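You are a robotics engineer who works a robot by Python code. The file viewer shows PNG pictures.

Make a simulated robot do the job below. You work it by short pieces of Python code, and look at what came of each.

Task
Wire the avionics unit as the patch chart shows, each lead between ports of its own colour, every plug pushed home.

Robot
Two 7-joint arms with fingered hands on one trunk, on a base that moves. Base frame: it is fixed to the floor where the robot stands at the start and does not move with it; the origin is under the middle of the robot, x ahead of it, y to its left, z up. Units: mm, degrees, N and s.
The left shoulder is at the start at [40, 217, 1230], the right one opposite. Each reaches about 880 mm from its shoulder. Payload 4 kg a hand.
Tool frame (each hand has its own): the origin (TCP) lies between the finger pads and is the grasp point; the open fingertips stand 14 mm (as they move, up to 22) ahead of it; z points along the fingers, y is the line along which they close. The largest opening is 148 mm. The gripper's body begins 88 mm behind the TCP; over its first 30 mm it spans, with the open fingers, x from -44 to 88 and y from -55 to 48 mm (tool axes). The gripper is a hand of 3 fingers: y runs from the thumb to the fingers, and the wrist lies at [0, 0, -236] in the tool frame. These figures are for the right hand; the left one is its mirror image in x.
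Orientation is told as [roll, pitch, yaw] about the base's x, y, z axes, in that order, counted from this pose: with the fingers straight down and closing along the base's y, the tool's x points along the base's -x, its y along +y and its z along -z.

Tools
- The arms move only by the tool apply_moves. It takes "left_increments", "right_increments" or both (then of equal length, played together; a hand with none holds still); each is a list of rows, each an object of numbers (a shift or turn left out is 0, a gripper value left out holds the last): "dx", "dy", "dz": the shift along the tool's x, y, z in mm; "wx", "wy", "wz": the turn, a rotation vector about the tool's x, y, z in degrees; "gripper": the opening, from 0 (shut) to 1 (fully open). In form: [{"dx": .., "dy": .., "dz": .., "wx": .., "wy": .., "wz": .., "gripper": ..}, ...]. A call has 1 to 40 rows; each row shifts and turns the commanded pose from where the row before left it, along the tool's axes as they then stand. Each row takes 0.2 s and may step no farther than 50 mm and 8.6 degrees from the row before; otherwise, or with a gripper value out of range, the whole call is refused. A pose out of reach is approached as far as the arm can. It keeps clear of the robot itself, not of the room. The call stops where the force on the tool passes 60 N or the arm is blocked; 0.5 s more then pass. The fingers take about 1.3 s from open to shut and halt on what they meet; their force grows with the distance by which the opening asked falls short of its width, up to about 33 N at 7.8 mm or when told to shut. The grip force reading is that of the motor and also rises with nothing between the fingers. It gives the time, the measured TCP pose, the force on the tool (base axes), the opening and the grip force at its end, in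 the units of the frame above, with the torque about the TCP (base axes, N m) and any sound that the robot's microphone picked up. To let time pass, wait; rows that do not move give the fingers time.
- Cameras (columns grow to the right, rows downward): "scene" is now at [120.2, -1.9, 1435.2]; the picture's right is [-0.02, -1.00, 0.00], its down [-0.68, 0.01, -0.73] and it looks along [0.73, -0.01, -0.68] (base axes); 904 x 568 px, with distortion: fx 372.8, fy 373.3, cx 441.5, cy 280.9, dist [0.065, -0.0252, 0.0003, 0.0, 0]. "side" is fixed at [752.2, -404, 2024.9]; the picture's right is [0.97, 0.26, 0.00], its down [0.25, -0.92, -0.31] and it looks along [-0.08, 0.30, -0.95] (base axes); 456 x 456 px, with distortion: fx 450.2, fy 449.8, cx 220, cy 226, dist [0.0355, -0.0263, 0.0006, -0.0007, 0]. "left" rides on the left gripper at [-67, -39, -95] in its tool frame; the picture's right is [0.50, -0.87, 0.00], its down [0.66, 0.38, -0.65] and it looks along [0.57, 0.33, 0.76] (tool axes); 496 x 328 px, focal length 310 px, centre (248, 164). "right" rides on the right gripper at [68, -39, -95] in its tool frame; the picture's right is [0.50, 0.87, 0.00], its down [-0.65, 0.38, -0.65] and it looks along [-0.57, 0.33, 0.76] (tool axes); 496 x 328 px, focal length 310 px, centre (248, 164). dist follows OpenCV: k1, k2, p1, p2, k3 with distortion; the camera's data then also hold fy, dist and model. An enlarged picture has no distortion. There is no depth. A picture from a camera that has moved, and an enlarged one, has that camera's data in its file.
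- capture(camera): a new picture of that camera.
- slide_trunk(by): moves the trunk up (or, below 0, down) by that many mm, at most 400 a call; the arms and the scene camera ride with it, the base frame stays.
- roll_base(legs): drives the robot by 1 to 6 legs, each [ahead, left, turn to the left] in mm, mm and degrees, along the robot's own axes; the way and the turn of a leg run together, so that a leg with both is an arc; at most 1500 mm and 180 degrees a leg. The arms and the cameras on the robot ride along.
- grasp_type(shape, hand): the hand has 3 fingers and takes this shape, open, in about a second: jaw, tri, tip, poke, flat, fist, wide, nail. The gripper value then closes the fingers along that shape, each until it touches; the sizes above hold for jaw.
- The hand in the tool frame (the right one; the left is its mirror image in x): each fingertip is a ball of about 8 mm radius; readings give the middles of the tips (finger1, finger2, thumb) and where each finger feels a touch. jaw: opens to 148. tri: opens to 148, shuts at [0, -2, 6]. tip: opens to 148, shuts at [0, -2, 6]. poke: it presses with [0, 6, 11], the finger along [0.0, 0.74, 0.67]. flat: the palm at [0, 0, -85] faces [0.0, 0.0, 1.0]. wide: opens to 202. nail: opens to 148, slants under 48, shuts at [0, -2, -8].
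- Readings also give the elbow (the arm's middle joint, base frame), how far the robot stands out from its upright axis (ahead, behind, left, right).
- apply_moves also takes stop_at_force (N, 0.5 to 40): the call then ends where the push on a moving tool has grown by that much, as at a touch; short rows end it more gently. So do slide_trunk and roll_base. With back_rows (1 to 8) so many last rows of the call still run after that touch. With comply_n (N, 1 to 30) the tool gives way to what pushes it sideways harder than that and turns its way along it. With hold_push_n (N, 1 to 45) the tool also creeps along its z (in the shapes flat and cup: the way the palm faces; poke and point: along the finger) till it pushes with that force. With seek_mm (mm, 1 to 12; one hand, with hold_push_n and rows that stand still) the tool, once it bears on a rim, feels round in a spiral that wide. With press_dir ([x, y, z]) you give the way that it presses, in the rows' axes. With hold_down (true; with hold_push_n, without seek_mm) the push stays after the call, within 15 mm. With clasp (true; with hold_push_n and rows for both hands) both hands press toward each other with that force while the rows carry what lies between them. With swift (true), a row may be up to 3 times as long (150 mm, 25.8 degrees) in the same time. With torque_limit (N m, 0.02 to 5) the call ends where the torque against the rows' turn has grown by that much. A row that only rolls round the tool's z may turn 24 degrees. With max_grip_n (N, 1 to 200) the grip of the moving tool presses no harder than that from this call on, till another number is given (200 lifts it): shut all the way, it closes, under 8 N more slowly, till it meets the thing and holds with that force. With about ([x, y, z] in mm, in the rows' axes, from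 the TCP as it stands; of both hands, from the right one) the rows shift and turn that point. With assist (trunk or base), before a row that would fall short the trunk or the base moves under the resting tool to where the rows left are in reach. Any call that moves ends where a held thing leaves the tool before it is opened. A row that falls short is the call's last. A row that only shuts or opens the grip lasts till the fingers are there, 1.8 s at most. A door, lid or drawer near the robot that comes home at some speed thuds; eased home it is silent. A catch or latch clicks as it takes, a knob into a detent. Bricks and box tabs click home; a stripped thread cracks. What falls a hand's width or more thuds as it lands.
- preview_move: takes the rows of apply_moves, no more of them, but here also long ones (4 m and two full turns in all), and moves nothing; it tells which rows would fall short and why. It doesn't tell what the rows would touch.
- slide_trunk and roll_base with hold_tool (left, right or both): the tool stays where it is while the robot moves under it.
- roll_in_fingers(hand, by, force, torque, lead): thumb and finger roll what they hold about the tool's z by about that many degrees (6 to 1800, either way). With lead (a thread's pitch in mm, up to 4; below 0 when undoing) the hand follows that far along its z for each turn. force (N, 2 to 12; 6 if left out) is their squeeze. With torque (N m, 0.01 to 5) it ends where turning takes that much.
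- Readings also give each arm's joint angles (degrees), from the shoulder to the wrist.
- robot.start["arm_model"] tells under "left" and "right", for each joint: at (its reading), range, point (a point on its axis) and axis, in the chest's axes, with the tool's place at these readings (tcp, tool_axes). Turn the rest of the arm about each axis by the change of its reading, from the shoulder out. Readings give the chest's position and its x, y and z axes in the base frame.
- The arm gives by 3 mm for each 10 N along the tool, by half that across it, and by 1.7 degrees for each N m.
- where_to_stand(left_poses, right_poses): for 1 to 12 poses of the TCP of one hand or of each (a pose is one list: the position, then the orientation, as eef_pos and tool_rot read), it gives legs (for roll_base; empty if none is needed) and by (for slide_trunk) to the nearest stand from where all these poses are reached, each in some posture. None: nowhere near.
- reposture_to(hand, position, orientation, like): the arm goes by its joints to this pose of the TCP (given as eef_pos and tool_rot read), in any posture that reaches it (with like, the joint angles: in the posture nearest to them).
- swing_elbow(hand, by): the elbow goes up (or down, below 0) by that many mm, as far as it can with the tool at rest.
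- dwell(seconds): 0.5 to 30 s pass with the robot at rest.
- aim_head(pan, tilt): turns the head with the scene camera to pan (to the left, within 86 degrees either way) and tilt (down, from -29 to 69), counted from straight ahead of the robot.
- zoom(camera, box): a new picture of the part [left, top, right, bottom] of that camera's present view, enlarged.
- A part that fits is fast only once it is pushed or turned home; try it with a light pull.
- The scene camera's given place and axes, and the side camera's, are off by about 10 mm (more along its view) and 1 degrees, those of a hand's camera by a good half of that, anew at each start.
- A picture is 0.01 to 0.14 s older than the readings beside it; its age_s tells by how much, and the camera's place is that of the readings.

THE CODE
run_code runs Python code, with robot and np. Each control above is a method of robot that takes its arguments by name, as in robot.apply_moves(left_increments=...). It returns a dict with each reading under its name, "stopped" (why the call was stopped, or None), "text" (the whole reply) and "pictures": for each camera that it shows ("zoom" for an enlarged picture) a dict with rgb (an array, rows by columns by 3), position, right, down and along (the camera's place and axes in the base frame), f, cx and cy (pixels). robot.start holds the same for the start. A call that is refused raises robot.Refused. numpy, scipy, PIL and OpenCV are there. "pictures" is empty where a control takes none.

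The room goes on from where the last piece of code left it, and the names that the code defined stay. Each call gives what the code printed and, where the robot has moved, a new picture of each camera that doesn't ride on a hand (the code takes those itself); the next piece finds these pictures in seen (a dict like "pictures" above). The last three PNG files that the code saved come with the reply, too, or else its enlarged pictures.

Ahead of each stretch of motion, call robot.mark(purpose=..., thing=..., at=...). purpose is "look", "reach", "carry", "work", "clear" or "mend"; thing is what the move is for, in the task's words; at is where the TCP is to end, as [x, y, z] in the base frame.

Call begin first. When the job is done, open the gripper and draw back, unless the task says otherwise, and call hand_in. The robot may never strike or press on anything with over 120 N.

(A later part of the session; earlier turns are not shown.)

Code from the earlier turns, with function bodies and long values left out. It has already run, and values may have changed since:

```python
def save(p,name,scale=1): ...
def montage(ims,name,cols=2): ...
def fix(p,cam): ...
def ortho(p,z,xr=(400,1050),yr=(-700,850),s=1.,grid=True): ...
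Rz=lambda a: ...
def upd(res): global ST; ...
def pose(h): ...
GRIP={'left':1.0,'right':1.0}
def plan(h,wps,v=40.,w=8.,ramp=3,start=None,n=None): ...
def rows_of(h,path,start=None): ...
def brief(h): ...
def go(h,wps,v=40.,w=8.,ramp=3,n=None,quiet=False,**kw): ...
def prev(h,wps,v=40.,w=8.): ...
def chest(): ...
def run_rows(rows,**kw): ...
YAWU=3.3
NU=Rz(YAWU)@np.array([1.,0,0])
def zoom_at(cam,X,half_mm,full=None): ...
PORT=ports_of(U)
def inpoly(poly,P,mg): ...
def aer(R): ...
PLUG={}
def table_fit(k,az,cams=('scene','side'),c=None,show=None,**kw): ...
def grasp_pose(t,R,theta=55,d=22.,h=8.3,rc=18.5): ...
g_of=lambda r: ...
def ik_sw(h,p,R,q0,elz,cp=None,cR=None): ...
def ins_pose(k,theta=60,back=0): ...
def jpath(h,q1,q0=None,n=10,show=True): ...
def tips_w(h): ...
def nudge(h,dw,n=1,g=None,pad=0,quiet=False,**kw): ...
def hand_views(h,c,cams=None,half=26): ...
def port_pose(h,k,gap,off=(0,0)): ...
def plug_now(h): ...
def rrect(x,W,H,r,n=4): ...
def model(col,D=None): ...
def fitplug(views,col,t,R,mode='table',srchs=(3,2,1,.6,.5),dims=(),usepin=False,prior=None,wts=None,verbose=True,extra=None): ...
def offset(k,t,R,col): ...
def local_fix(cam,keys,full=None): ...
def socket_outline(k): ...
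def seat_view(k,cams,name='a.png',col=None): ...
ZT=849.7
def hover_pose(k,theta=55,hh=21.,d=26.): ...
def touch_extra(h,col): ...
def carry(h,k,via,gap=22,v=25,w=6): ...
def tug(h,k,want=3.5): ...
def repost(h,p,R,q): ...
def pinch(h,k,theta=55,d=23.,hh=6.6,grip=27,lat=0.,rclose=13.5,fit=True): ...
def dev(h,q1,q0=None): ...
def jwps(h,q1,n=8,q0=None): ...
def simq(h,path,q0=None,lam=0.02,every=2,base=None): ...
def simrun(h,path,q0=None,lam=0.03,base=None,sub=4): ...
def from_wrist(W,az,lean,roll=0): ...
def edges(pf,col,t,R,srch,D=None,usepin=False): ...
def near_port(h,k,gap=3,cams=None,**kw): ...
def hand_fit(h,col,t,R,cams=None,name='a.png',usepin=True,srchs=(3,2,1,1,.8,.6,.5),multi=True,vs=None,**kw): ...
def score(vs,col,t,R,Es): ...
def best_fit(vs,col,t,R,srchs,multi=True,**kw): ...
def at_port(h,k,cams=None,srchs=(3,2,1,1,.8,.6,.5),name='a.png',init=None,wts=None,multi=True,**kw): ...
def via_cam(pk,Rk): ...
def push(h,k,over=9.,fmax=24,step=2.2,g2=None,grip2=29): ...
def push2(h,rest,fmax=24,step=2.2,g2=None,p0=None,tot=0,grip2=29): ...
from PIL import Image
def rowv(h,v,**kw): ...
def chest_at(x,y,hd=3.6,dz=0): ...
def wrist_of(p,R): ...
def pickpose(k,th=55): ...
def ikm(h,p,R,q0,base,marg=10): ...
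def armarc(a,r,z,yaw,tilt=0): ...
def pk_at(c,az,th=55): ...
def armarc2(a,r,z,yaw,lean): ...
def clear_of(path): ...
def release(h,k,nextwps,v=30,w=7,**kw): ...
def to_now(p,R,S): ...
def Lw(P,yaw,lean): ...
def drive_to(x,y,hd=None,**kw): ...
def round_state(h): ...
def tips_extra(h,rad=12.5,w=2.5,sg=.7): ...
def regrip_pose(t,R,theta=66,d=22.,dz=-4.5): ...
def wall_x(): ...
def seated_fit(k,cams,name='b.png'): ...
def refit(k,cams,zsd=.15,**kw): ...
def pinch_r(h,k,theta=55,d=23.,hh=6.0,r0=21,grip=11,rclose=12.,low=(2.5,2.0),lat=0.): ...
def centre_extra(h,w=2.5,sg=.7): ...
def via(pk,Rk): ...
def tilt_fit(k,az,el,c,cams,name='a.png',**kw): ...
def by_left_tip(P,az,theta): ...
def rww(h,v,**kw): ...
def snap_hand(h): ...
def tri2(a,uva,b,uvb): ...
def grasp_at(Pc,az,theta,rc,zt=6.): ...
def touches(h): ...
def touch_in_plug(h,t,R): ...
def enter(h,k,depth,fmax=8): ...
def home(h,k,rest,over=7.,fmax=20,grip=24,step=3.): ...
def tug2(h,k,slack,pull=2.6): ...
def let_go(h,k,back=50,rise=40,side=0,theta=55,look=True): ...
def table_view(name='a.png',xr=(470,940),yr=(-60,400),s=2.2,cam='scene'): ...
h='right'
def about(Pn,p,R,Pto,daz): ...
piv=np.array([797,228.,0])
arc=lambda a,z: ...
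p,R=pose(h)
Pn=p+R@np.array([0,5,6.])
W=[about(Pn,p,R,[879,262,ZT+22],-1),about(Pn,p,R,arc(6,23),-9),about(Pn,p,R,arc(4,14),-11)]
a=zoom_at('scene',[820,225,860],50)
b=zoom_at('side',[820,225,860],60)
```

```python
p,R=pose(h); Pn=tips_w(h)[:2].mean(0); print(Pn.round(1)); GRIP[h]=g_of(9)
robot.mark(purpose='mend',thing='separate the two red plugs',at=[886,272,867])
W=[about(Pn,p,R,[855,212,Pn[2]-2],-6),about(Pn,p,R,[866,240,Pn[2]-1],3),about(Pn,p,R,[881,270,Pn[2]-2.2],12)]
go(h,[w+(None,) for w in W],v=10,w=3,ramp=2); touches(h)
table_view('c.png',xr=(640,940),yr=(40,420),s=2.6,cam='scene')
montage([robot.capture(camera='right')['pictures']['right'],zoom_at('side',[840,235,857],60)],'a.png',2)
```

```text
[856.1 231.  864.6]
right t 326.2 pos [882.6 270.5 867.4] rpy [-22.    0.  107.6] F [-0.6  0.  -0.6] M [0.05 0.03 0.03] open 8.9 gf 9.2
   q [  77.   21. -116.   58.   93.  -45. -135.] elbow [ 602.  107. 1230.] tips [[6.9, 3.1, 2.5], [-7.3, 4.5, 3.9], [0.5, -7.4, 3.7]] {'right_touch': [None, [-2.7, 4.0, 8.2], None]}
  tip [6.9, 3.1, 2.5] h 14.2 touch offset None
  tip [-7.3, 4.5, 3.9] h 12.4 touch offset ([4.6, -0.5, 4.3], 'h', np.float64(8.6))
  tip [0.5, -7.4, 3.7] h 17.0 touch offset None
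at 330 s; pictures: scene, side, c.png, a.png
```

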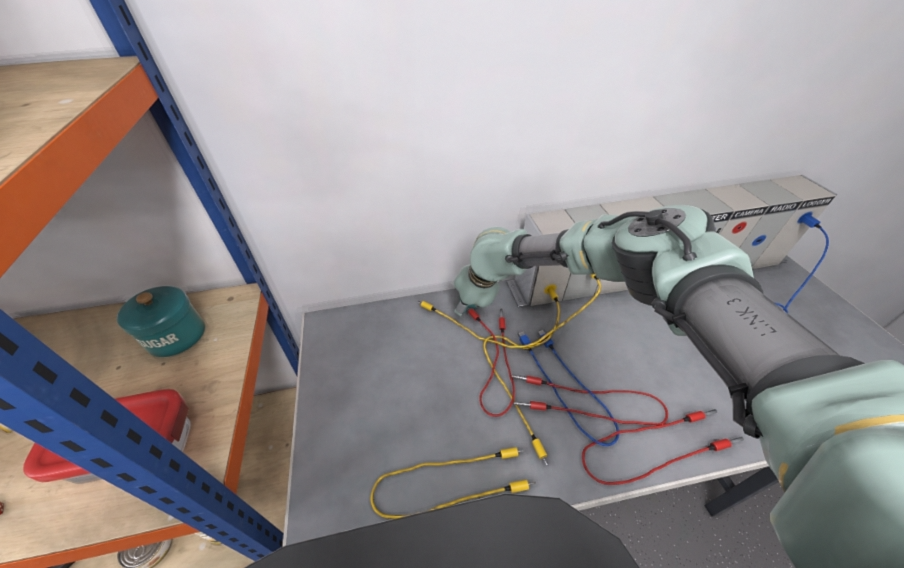

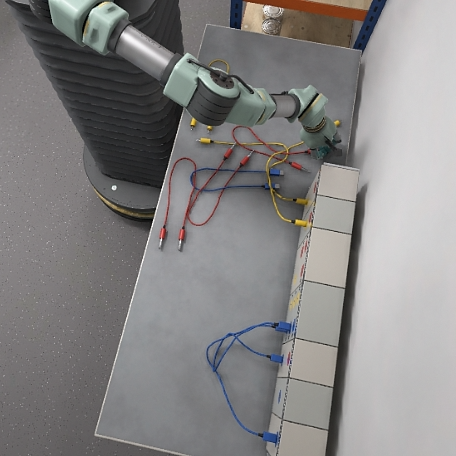

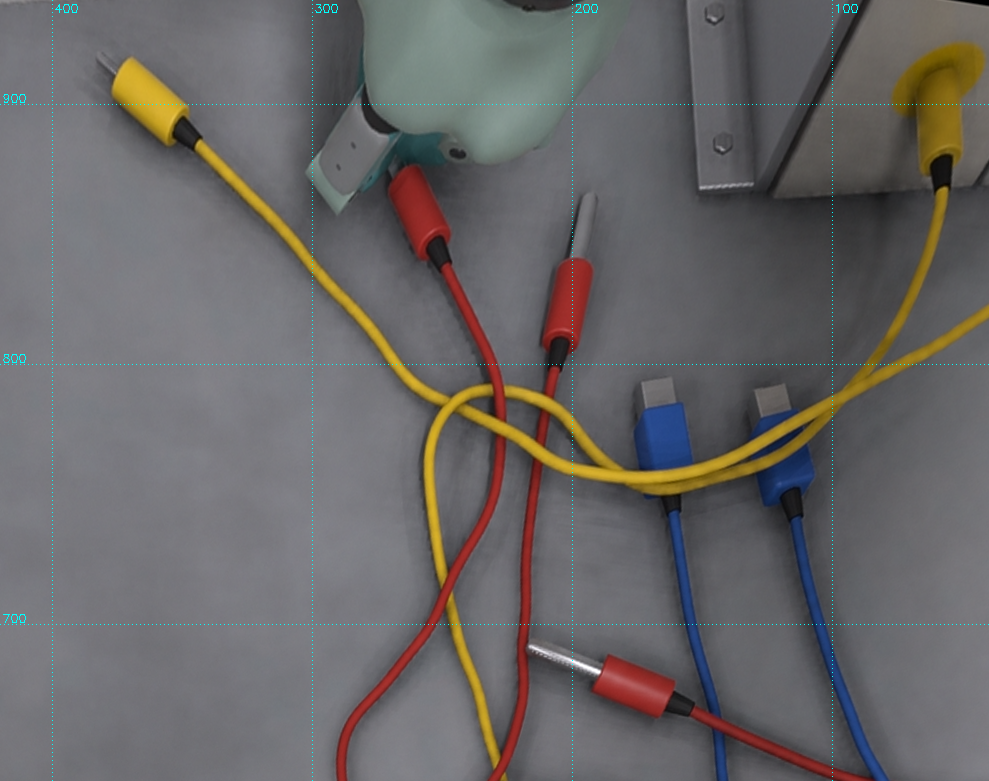

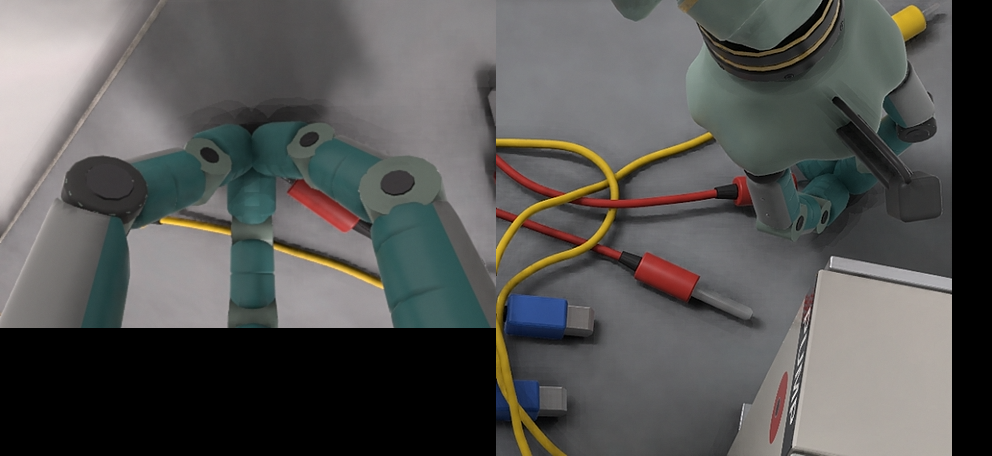

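```python
p,R=pose(h); Pn=tips_w(h)[:2].mean(0)
w1=about(Pn,p,R,Pn+[5,-8,-1.],-4)
go(h,[w1+(None,)],v=5,w=2,ramp=2,quiet=True)
p,R=pose(h)
gp,gR=grasp_at([846,248,ZT+11],18,33,20,-8); hov=gp+[-4,-1,48]
robot.mark(purpose='reach',thing='red lead plug',at=gp.round().tolist())
rows=[dict(dx=0.,gripper=g_of(17)),dict(dx=0.,gripper=g_of(20))]
GRIP[h]=g_of(20)
path=plan(h,[(p+[-2,0,16],R,g_of(24)),(hov,gR,g_of(60))],v=14,w=4,ramp=2)
run_rows({h:rows+rows_of(h,path)},max_grip_n=16)
res=upd(robot.grasp_type(shape='nail',hand='right')); GRIP[h]=1.0; print(res['stopped']); brief(h)
tb,Rb=tilt_fit('R1b',19,0,[858,253,857],('right','side'),name='a.png')
hc=fix(robot.capture(camera='right')['pictures']['right'],'right')
Image.fromarray(ortho(hc,ZT+2.3,(760,920),(170,380),s=4)).save('c.png')
```

```text
None
right t 337.0 pos [853.3 251.5 908.2] rpy [-33.1  -0.1 107.7] F [-0.9 -0.1  1.4] M [ 0.01  0.03 -0.04] open 146.8 gf 0.0
   q [  83.   34. -120.   85.   59.  -40. -103.] elbow [ 579.   35. 1264.] tips [[70.9, 40.2, 5.8], [-71.4, 40.9, 5.7], [-0.4, -82.5, 6.6]] {}
fit t [867.59 254.9  856.78] az/el/roll [ 19.65 -11.53   0.07] n [(168, 95, 47), (65, 22, 21)] rms 0.45 sd [0.04 0.07 0.16 0.01 0.54 0.26] {}
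at 337 s; pictures: scene, side, a.png, c.png
```

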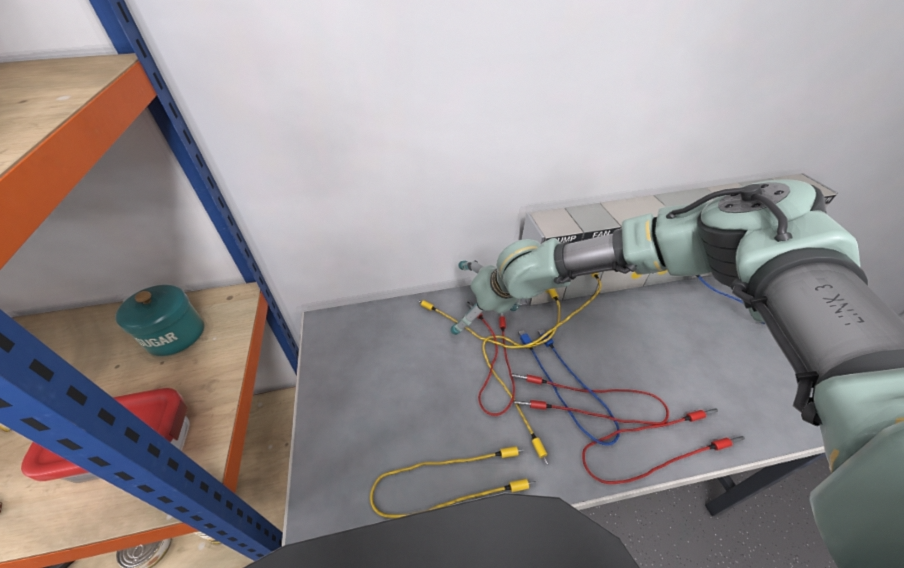

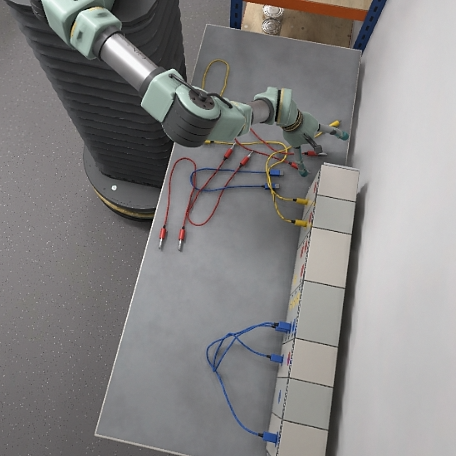

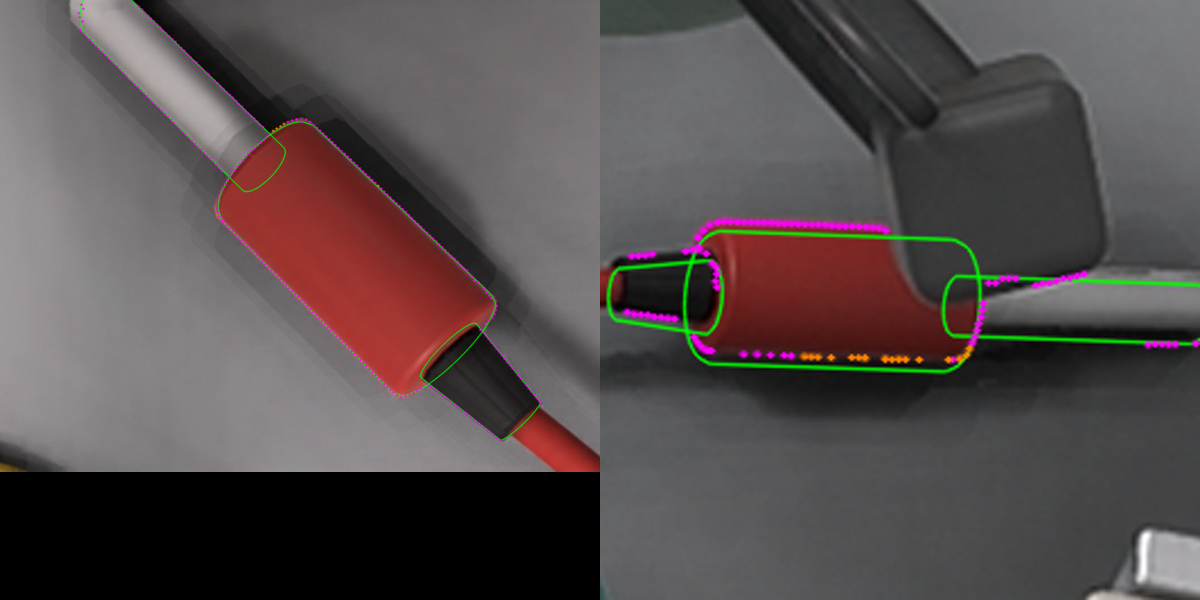

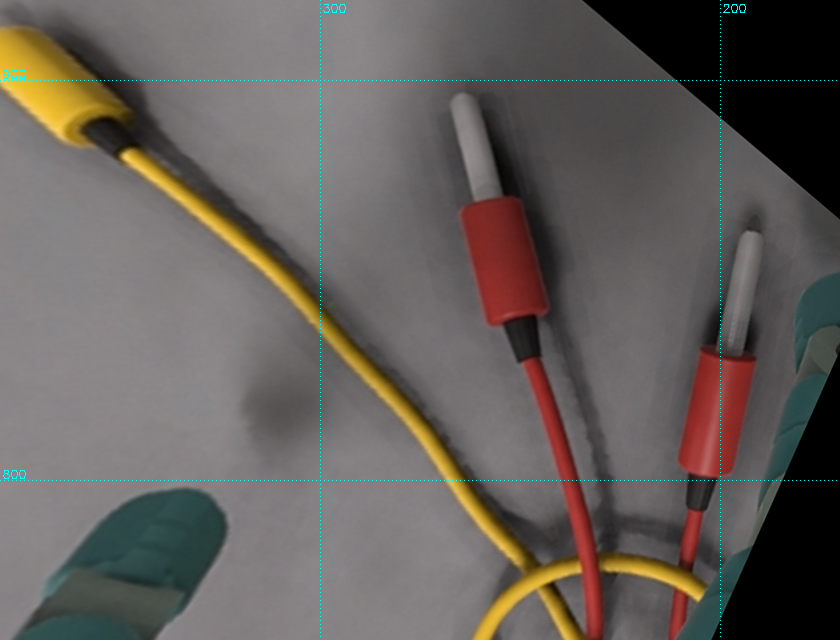

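```python
t,R=PLUG['R1b']; az=aer(R)[0]; Pc=t-28*R[:,0]; print(Pc.round(1)); Pc[2]=ZT+13
gp,gR=grasp_at(Pc,az-1,30,19.5,-8); print(gp.round(1))
robot.mark(purpose='reach',thing='red lead plug',at=gp.round().tolist())
path=plan(h,[(gp+[0,0,24],gR,None),(gp,gR,None)],v=6,w=2.5,ramp=2)
n=len(path); gs=np.interp(np.arange(n),[0,2,5,n-1],[g_of(55),g_of(28),g_of(20),g_of(19.5)])
path=[(p,R_,float(g)) for (p,R_,_),g in zip(path,gs)]; print(n)
run_rows({h:rows_of(h,path)}); brief(h); touches(h)
print(((tips_w(h)-t)@R).round(1))
montage([robot.capture(camera='right')['pictures']['right'],zoom_at('side',Pc,50)],'a.png',2)
```

```text
[841.7 245.7 862.4]
[853.5 249.7 860.6]
10
right t 339.6 pos [853.2 249.7 862.3] rpy [-30.2   0.3 108.8] F [1.5 1.1 1.4] M [-0.09  0.09  0.06] open 24.3 gf 0.1
   q [  79.   30. -122.   76.   63.  -35. -110.] elbow [ 585.   56. 1242.] tips [[14.8, 7.2, -9.0], [-16.2, 8.6, -9.0], [-0.2, -21.2, -9.0]] {'right_touch': [[39.5, 28.3, -18.2], None, None]}
  tip [14.8, 7.2, -9.0] h 16.8 touch offset ([24.7, 21.1, -9.2], 'h', np.float64(14.3))
  tip [-16.2, 8.6, -9.0] h 16.0 touch offset None
  tip [-0.2, -21.2, -9.0] h 31.0 touch offset None
[[-27.7 -14.7   4.3]
 [-28.2  16.3   3.3]
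 [ -6.3   0.1  23.2]]
at 340 s; pictures: scene, side, a.png
```

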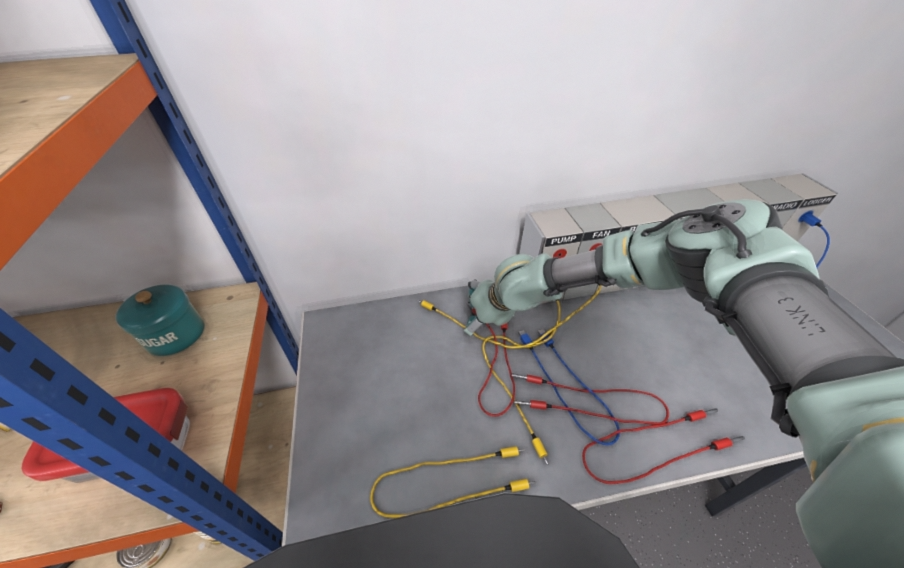

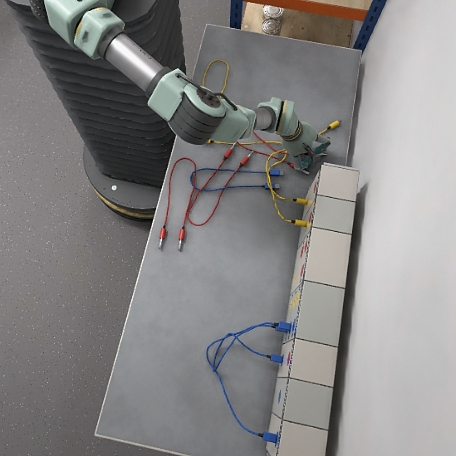

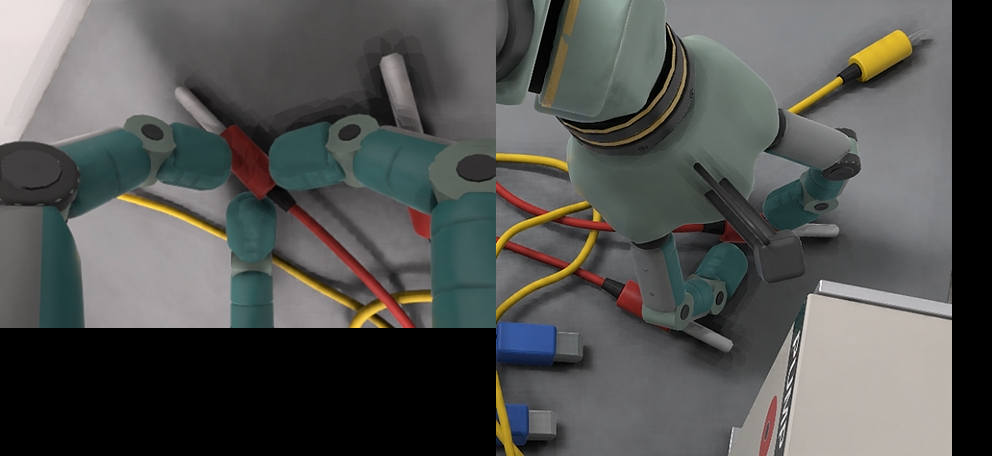

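```python
Pc2=t-27*R[:,0]; Pc2[2]=ZT+10.8
gp,gR=grasp_at(Pc2,az-1,19,18.5,-9); print(gp.round(1))
go(h,[(gp,gR,None)],v=4,w=3,ramp=2,stop_at_force=5); touches(h)
print(((tips_w(h)-t)@R).round(1))
tb,Rb=tilt_fit('R1b',19.7,-11,t-14*R[:,0],('right',),name='a.png')
print(((tips_w(h)-tb)@Rb).round(1))
```

```text
[853.7 249.7 855. ]
STOP: stopped in row 6 (right hand): the force on the tool changed by as much as was asked; the commanded pose now lies on the row's line, as far along as the tool got ["stopped in row 6 (right hand): the force on the tool changed by as much as was asked; the commanded pose now lies on the row's line, as far along as the tool got"]
right t 341.9 pos [854.2 250.5 858.9] rpy [-22.7  -0.3 108.8] F [-0.3  0.   3.7] M [ 0.04 -0.06 -0.03] open 24.0 gf 0.0
   q [  80.   26. -122.   69.   86.  -39. -128.] elbow [ 592.   78. 1245.] tips [[17.4, 9.8, -7.7], [-16.7, 10.7, -8.2], [-0.2, -19.7, -8.4]] {'right_touch': [None, None, [-0.6, -15.1, -0.2]]}
  tip [17.4, 9.8, -7.7] h 12.4 touch offset None
  tip [-16.7, 10.7, -8.2] h 12.7 touch offset None
  tip [-0.2, -19.7, -8.4] h 24.6 touch offset ([-0.4, 4.6, 8.2], 'h', np.float64(15.2))
[[-26.9 -16.9  -0. ]
 [-27.5  17.2   0.1]
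 [ -2.7   0.3  17.3]]
fit t [866.89 255.07 856.73] az/el/roll [ 19.38 -11.    -0.06] n [(131, 54, 37)] rms 0.38 sd [0.07 0.11 0.16 0.01 0.69 0.49] {}
[[-26.2 -17.4   0.4]
 [-27.   16.7   0.6]
 [ -1.9  -0.1  17.5]]
at 342 s; pictures: scene, side, a.png
```

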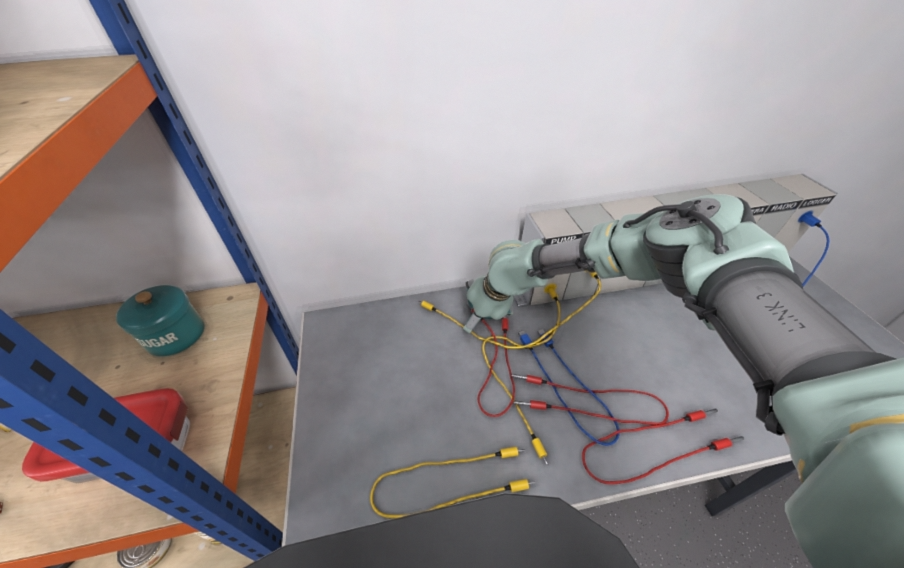

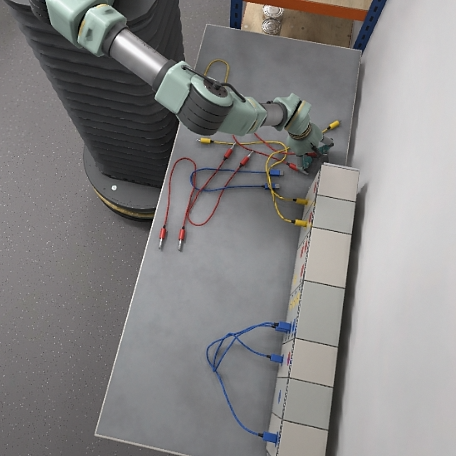

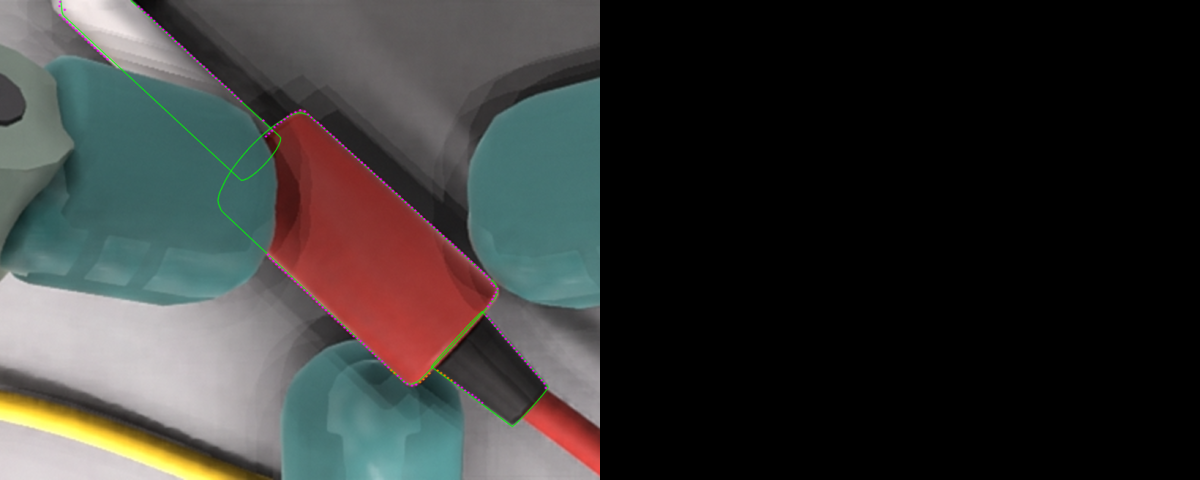

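```python
t,R=PLUG['R1b']
run_rows({h:[rww(h,[-1,-.3,0.5],gripper=g_of(16.5)),dict(dx=0.,gripper=g_of(10)),dict(dx=0.),dict(dx=0.)]},max_grip_n=16); brief(h); touches(h); touch_in_plug(h,t,R)
t,R=hand_fit(h,'r',t,R,cams=(h,))
```

```text
right t 343.3 pos [853.8 249.7 856.3] rpy [-22.6  -0.2 108.7] F [-1.2 -1.1  0.6] M [-0.01 -0.01 -0.01] open 15.9 gf 10.6
   q [  80.   26. -122.   69.   86.  -39. -128.] elbow [ 592.   78. 1245.] tips [[14.1, 4.7, -10.2], [-13.6, 6.1, -8.8], [-0.4, -11.1, -12.4]] {'right_touch': [[6.6, 5.9, -1.7], [-6.6, 7.2, -2.1], [-0.2, -4.1, -5.1]]}
  tip [14.1, 4.7, -10.2] h 14.2 touch offset ([-7.5, 1.2, 8.5], 'h', np.float64(5.9))
  tip [-13.6, 6.1, -8.8] h 12.4 touch offset ([7.0, 1.1, 6.7], 'h', np.float64(5.8))
  tip [-0.4, -11.1, -12.4] h 22.3 touch offset ([0.2, 7.0, 7.3], 'h', np.float64(12.9))
touch in plug frame [[-19.7, -7.2, -5.0], [-20.9, 6.0, -5.3], [-13.2, -0.6, 3.4]]
fit t [867.33 253.5  859.02] az/el/roll [20.3 -1.4  0. ] n [(71, 112, 19)] scores [160, 163, 35, 162, 161]
tips in plug frame [[-22.8, -12.8, 4.3], [-22.7, 14.9, 2.6], [-8.8, 1.3, 12.8]] theta 24.0
at 343 s; pictures: scene, side, a.png
```

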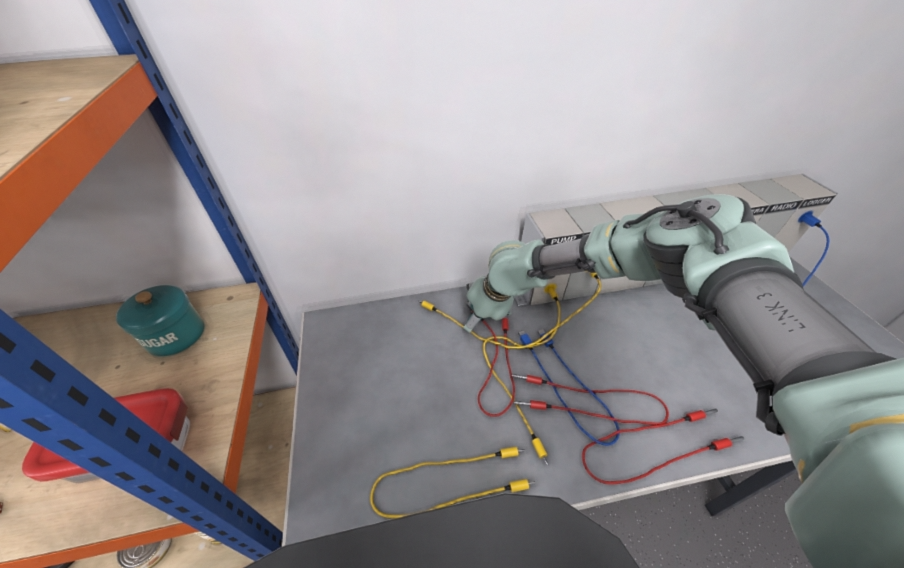

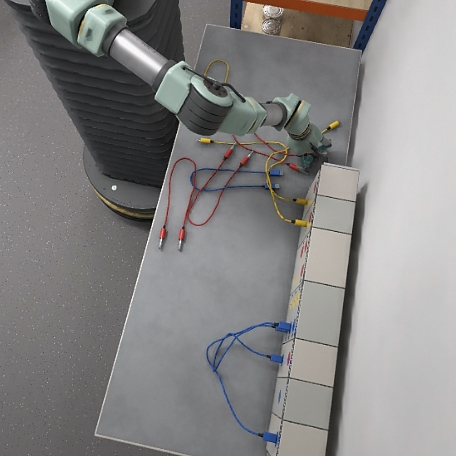

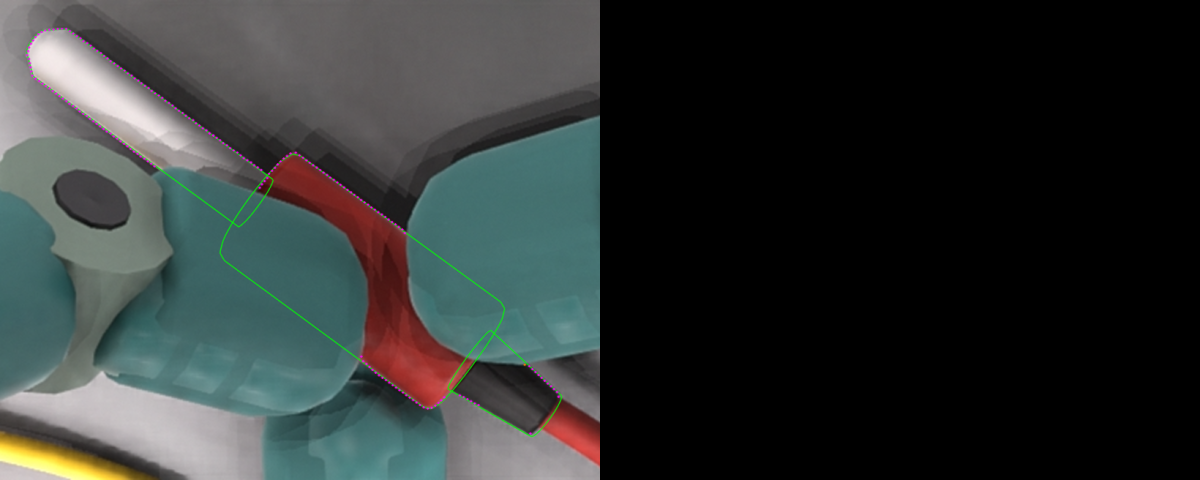

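```python
robot.mark(purpose='carry',thing='red lead plug to PUMP',at=[845,81,1003])
C=np.array([822,243,960.]); w1=grasp_at([842,246,ZT+40],18,28,12,-9); w2=grasp_at(C,14,55,12,-9)
go(h,[w1+(None,),w2+(None,)],v=16,w=4.5,ramp=3); touches(h)
montage([robot.capture(camera='right')['pictures']['right'],zoom_at('side',pose(h)[0],60)],'b.png',2)
table_view('c.png',xr=(470,940),yr=(-60,420),s=2.1,cam='scene')
```

```text
right t 346.2 pos [833.  244.9 962.8] rpy [-54.8  -0.1 103.8] F [ 0.1 -0.4  0.1] M [-0.01  0.   -0.02] open 13.7 gf 11.0
   q [  69.   45. -103.  104.   20.  -57.  -75.] elbow [ 526.  -29. 1214.] tips [[13.1, 3.2, -10.5], [-14.3, 5.5, -8.9], [-0.5, -10.2, -11.9]] {'right_touch': [[7.4, 4.3, -3.6], [-6.9, 5.9, -2.0], [0.1, -4.1, -4.9]]}
  tip [13.1, 3.2, -10.5] h 116.5 touch offset ([-5.7, 1.1, 6.9], 'h', np.float64(111.6))
  tip [-14.3, 5.5, -8.9] h 113.8 touch offset ([7.4, 0.4, 6.9], 'h', np.float64(109.4))
  tip [-0.5, -10.2, -11.9] h 128.3 touch offset ([0.6, 6.1, 7.0], 'h', np.float64(119.3))
at 347 s; pictures: scene, side, b.png, c.png
```

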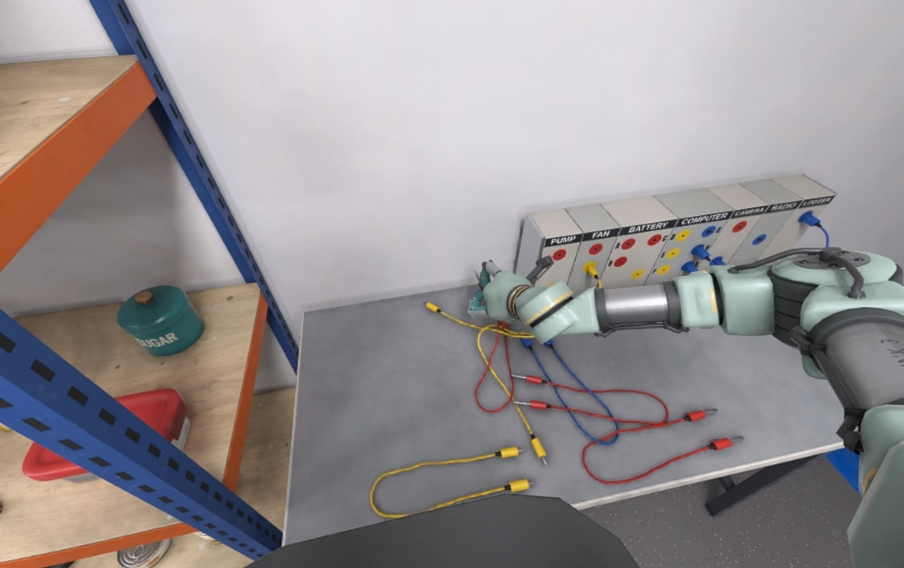

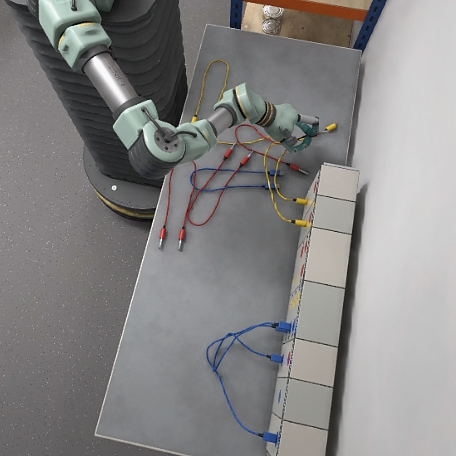

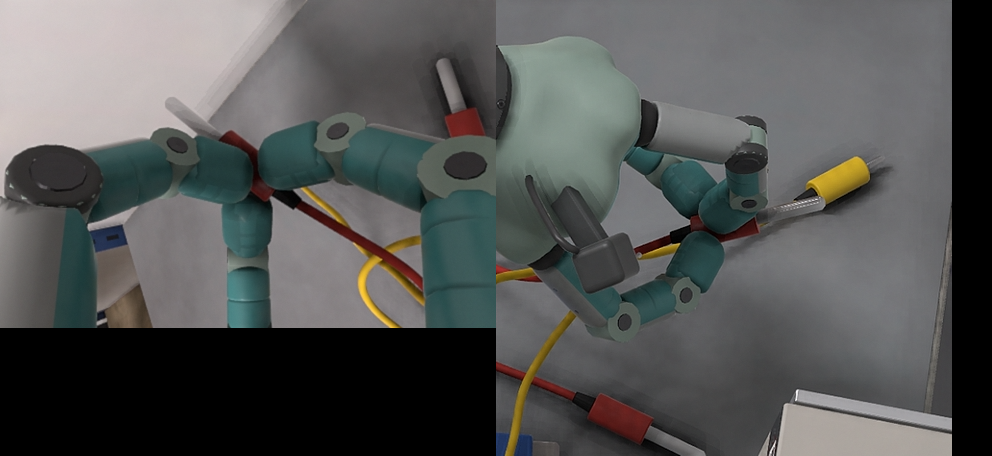

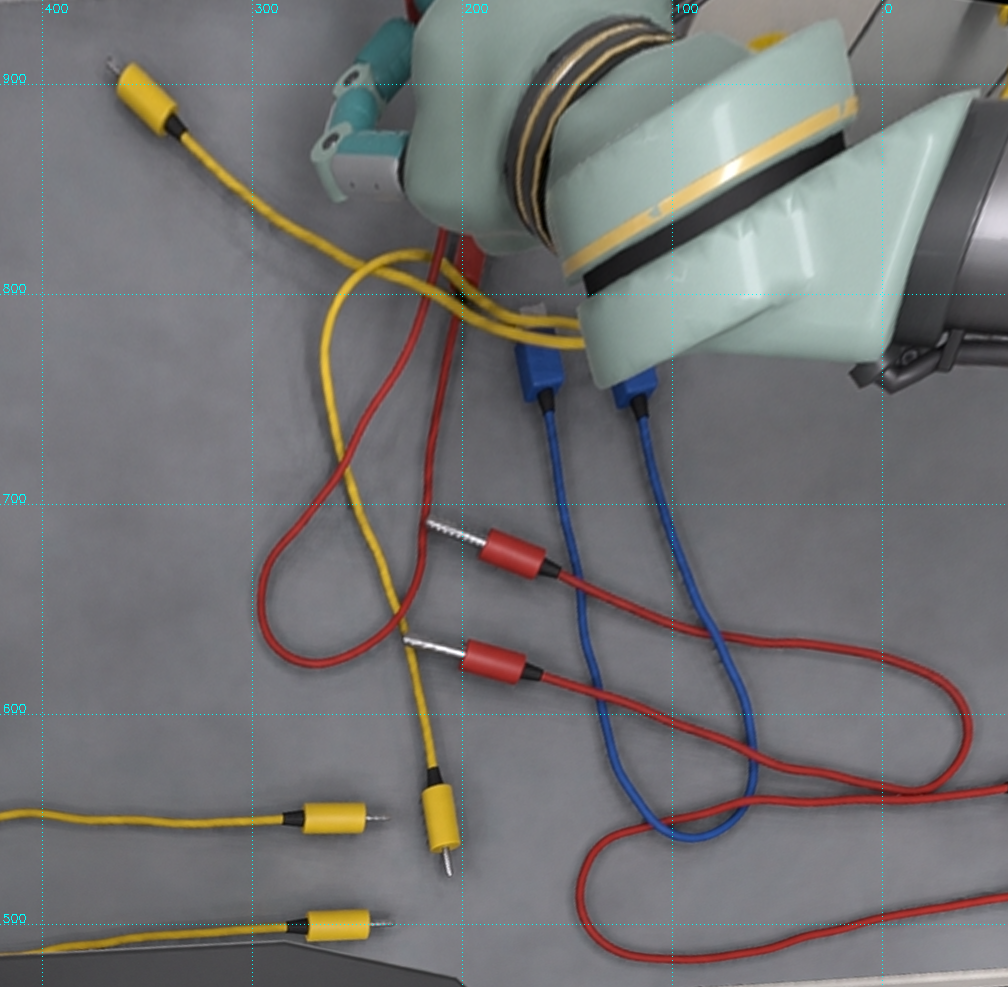

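```python
t,R=hand_fit(h,'r',*plug_now(h),cams=(h,'side'),name='b.png')
C=PORT['PUMPr']-88*NU+[0,0,4]; w1=grasp_at([800,185,1010],10,52,12,-9); w2=grasp_at(C,YAWU,50,12,-9); print(C.round(1))
prev(h,[w1+(None,),w2+(None,)])
GRIP[h]=0.
go(h,[w1+(None,),w2+(None,)],v=20,w=4.5,ramp=3,max_grip_n=22); touches(h)
montage([robot.capture(camera='right')['pictures']['right'],zoom_at('side',pose(h)[0],60)],'a.png',2)
table_view('c.png',xr=(470,940),yr=(-60,420),s=2.1,cam='scene')
```

```text
fit t [845.99 251.11 967.9 ] az/el/roll [17.8 23.6 -2. ] n [(57, 107, 36), (37, 90, 20)] scores [240, 242, 245, 243, 244]
tips in plug frame [[-24.1, -14.6, 8.2], [-23.5, 12.9, 5.9], [-12.5, -1.8, 16.4]] theta 31.0
[ 779.9   77.  1004.5]
8 rows: every row is in reach
right fingertips at the last pose, as now bent (base frame): [[782.0, 64.0, 1005.0], [779.0, 91.0, 1002.0], [788.0, 78.0, 1017.0]]
STOP: stopped in row 10 (right hand): the held thing left the tool; the commanded pose is now the measured one ['heard: thud', 'stopped in row 10 (right hand): the held thing left the tool; the commanded pose is now the measured one']
right t 349.1 pos [ 803.8  146.6 1006.3] rpy [-50.8   0.   98. ] F [0.1 0.1 0.1] M [ 0.   -0.02 -0.01] open 0.2 gf 12.7
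   q [  76.   60. -104.  114.   32.  -57.  -81.] elbow [ 474.  -90. 1263.] tips [[8.5, 3.0, -5.4], [-7.2, 4.9, -7.3], [0.4, -5.9, -7.1]] {}
at 349 s; pictures: scene, side, b.png, a.png, c.png
```

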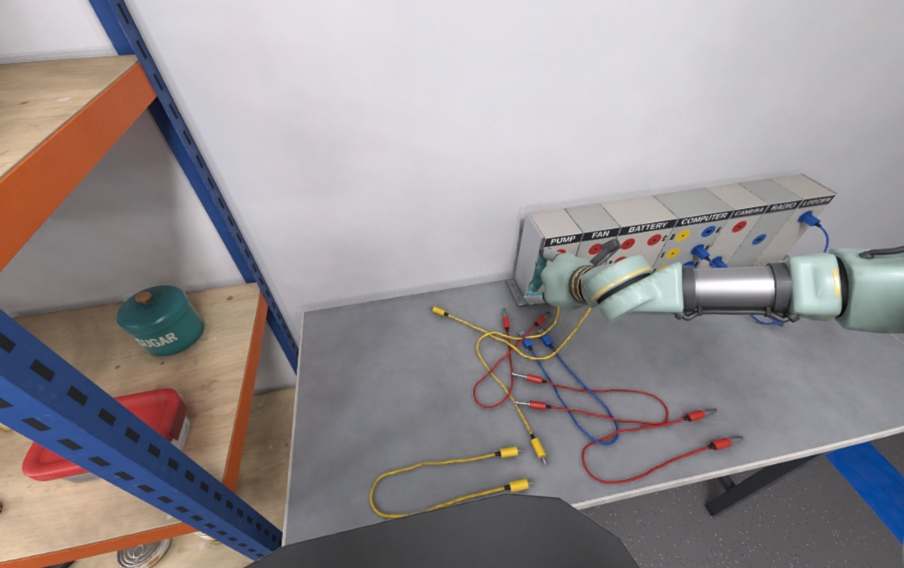

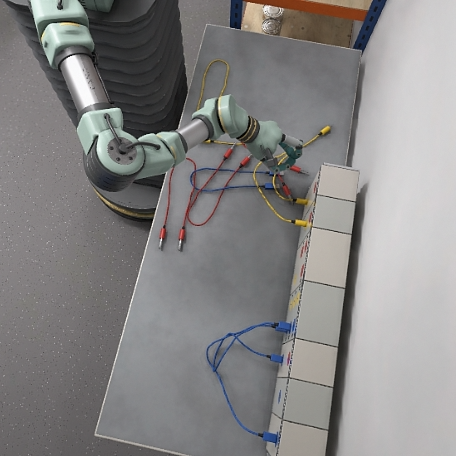

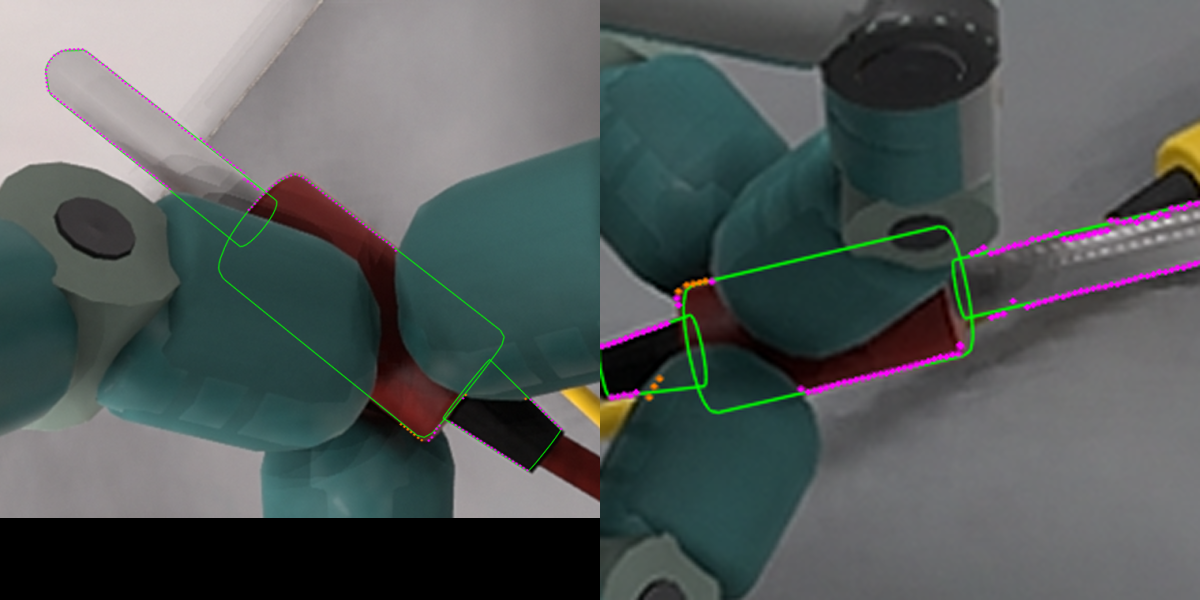

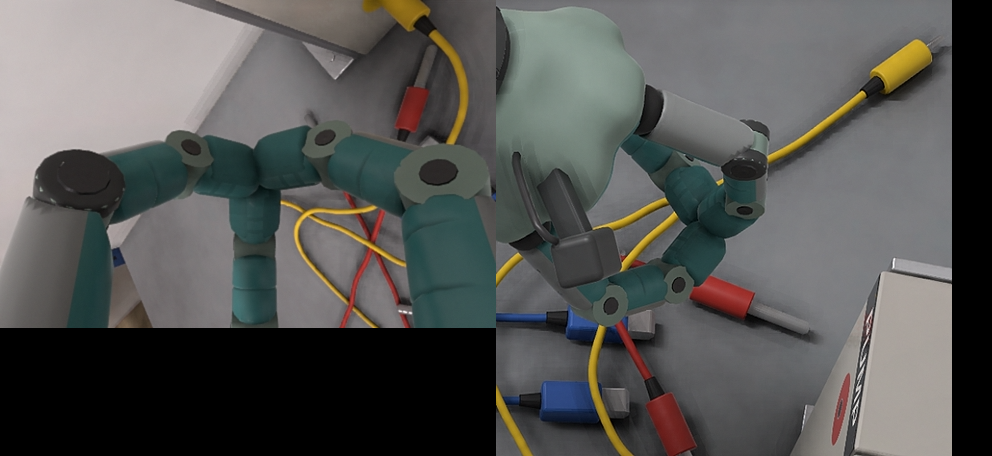

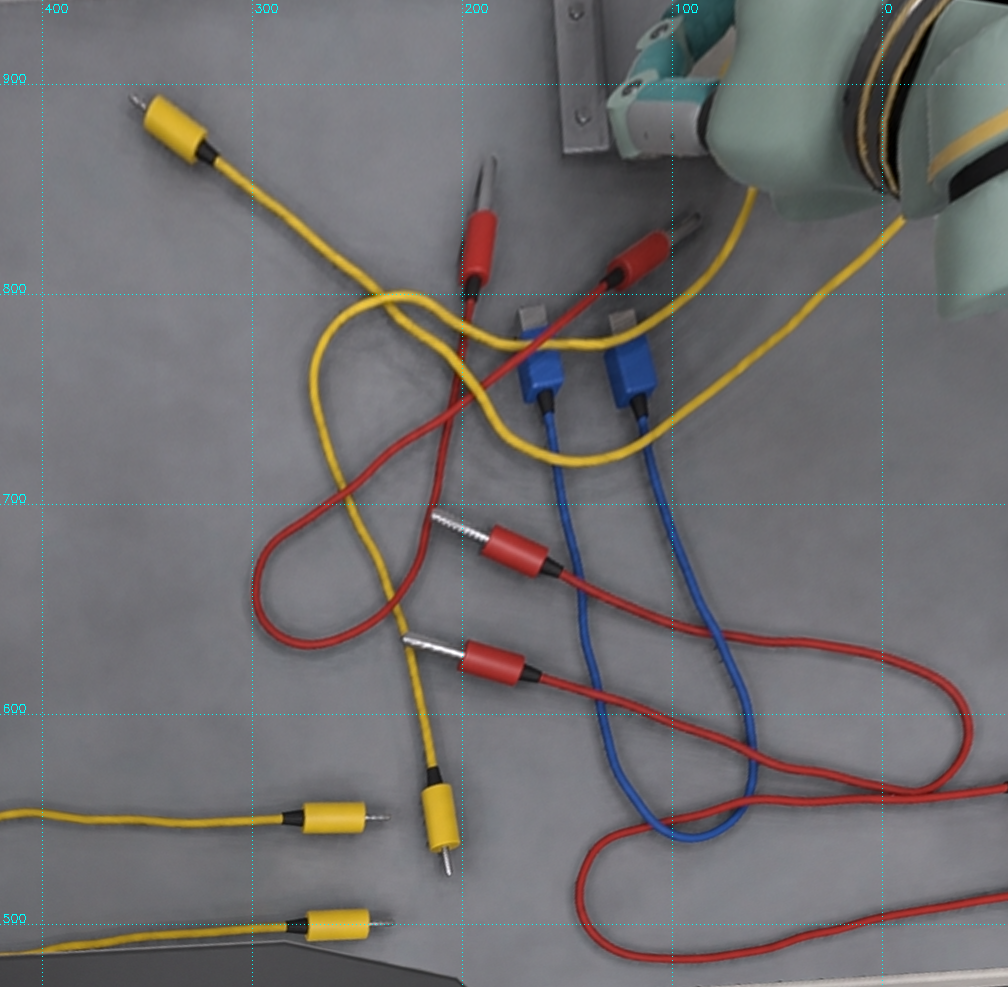

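```python
a=zoom_at('scene',[730,215,855],75); b=zoom_at('side',[730,215,855],130); montage([a,b],'a.png',2)
A=fix(a,'scene'); B=fix(b,'side')
Image.fromarray(ortho(A,ZT+2.3,(600,860),(80,320),s=3.5)).save('b.png'); Image.fromarray(ortho(B,ZT+2.3,(600,860),(80,320),s=3.5)).save('c.png')
```

```text
at 349 s; pictures: a.png, b.png, c.png
```

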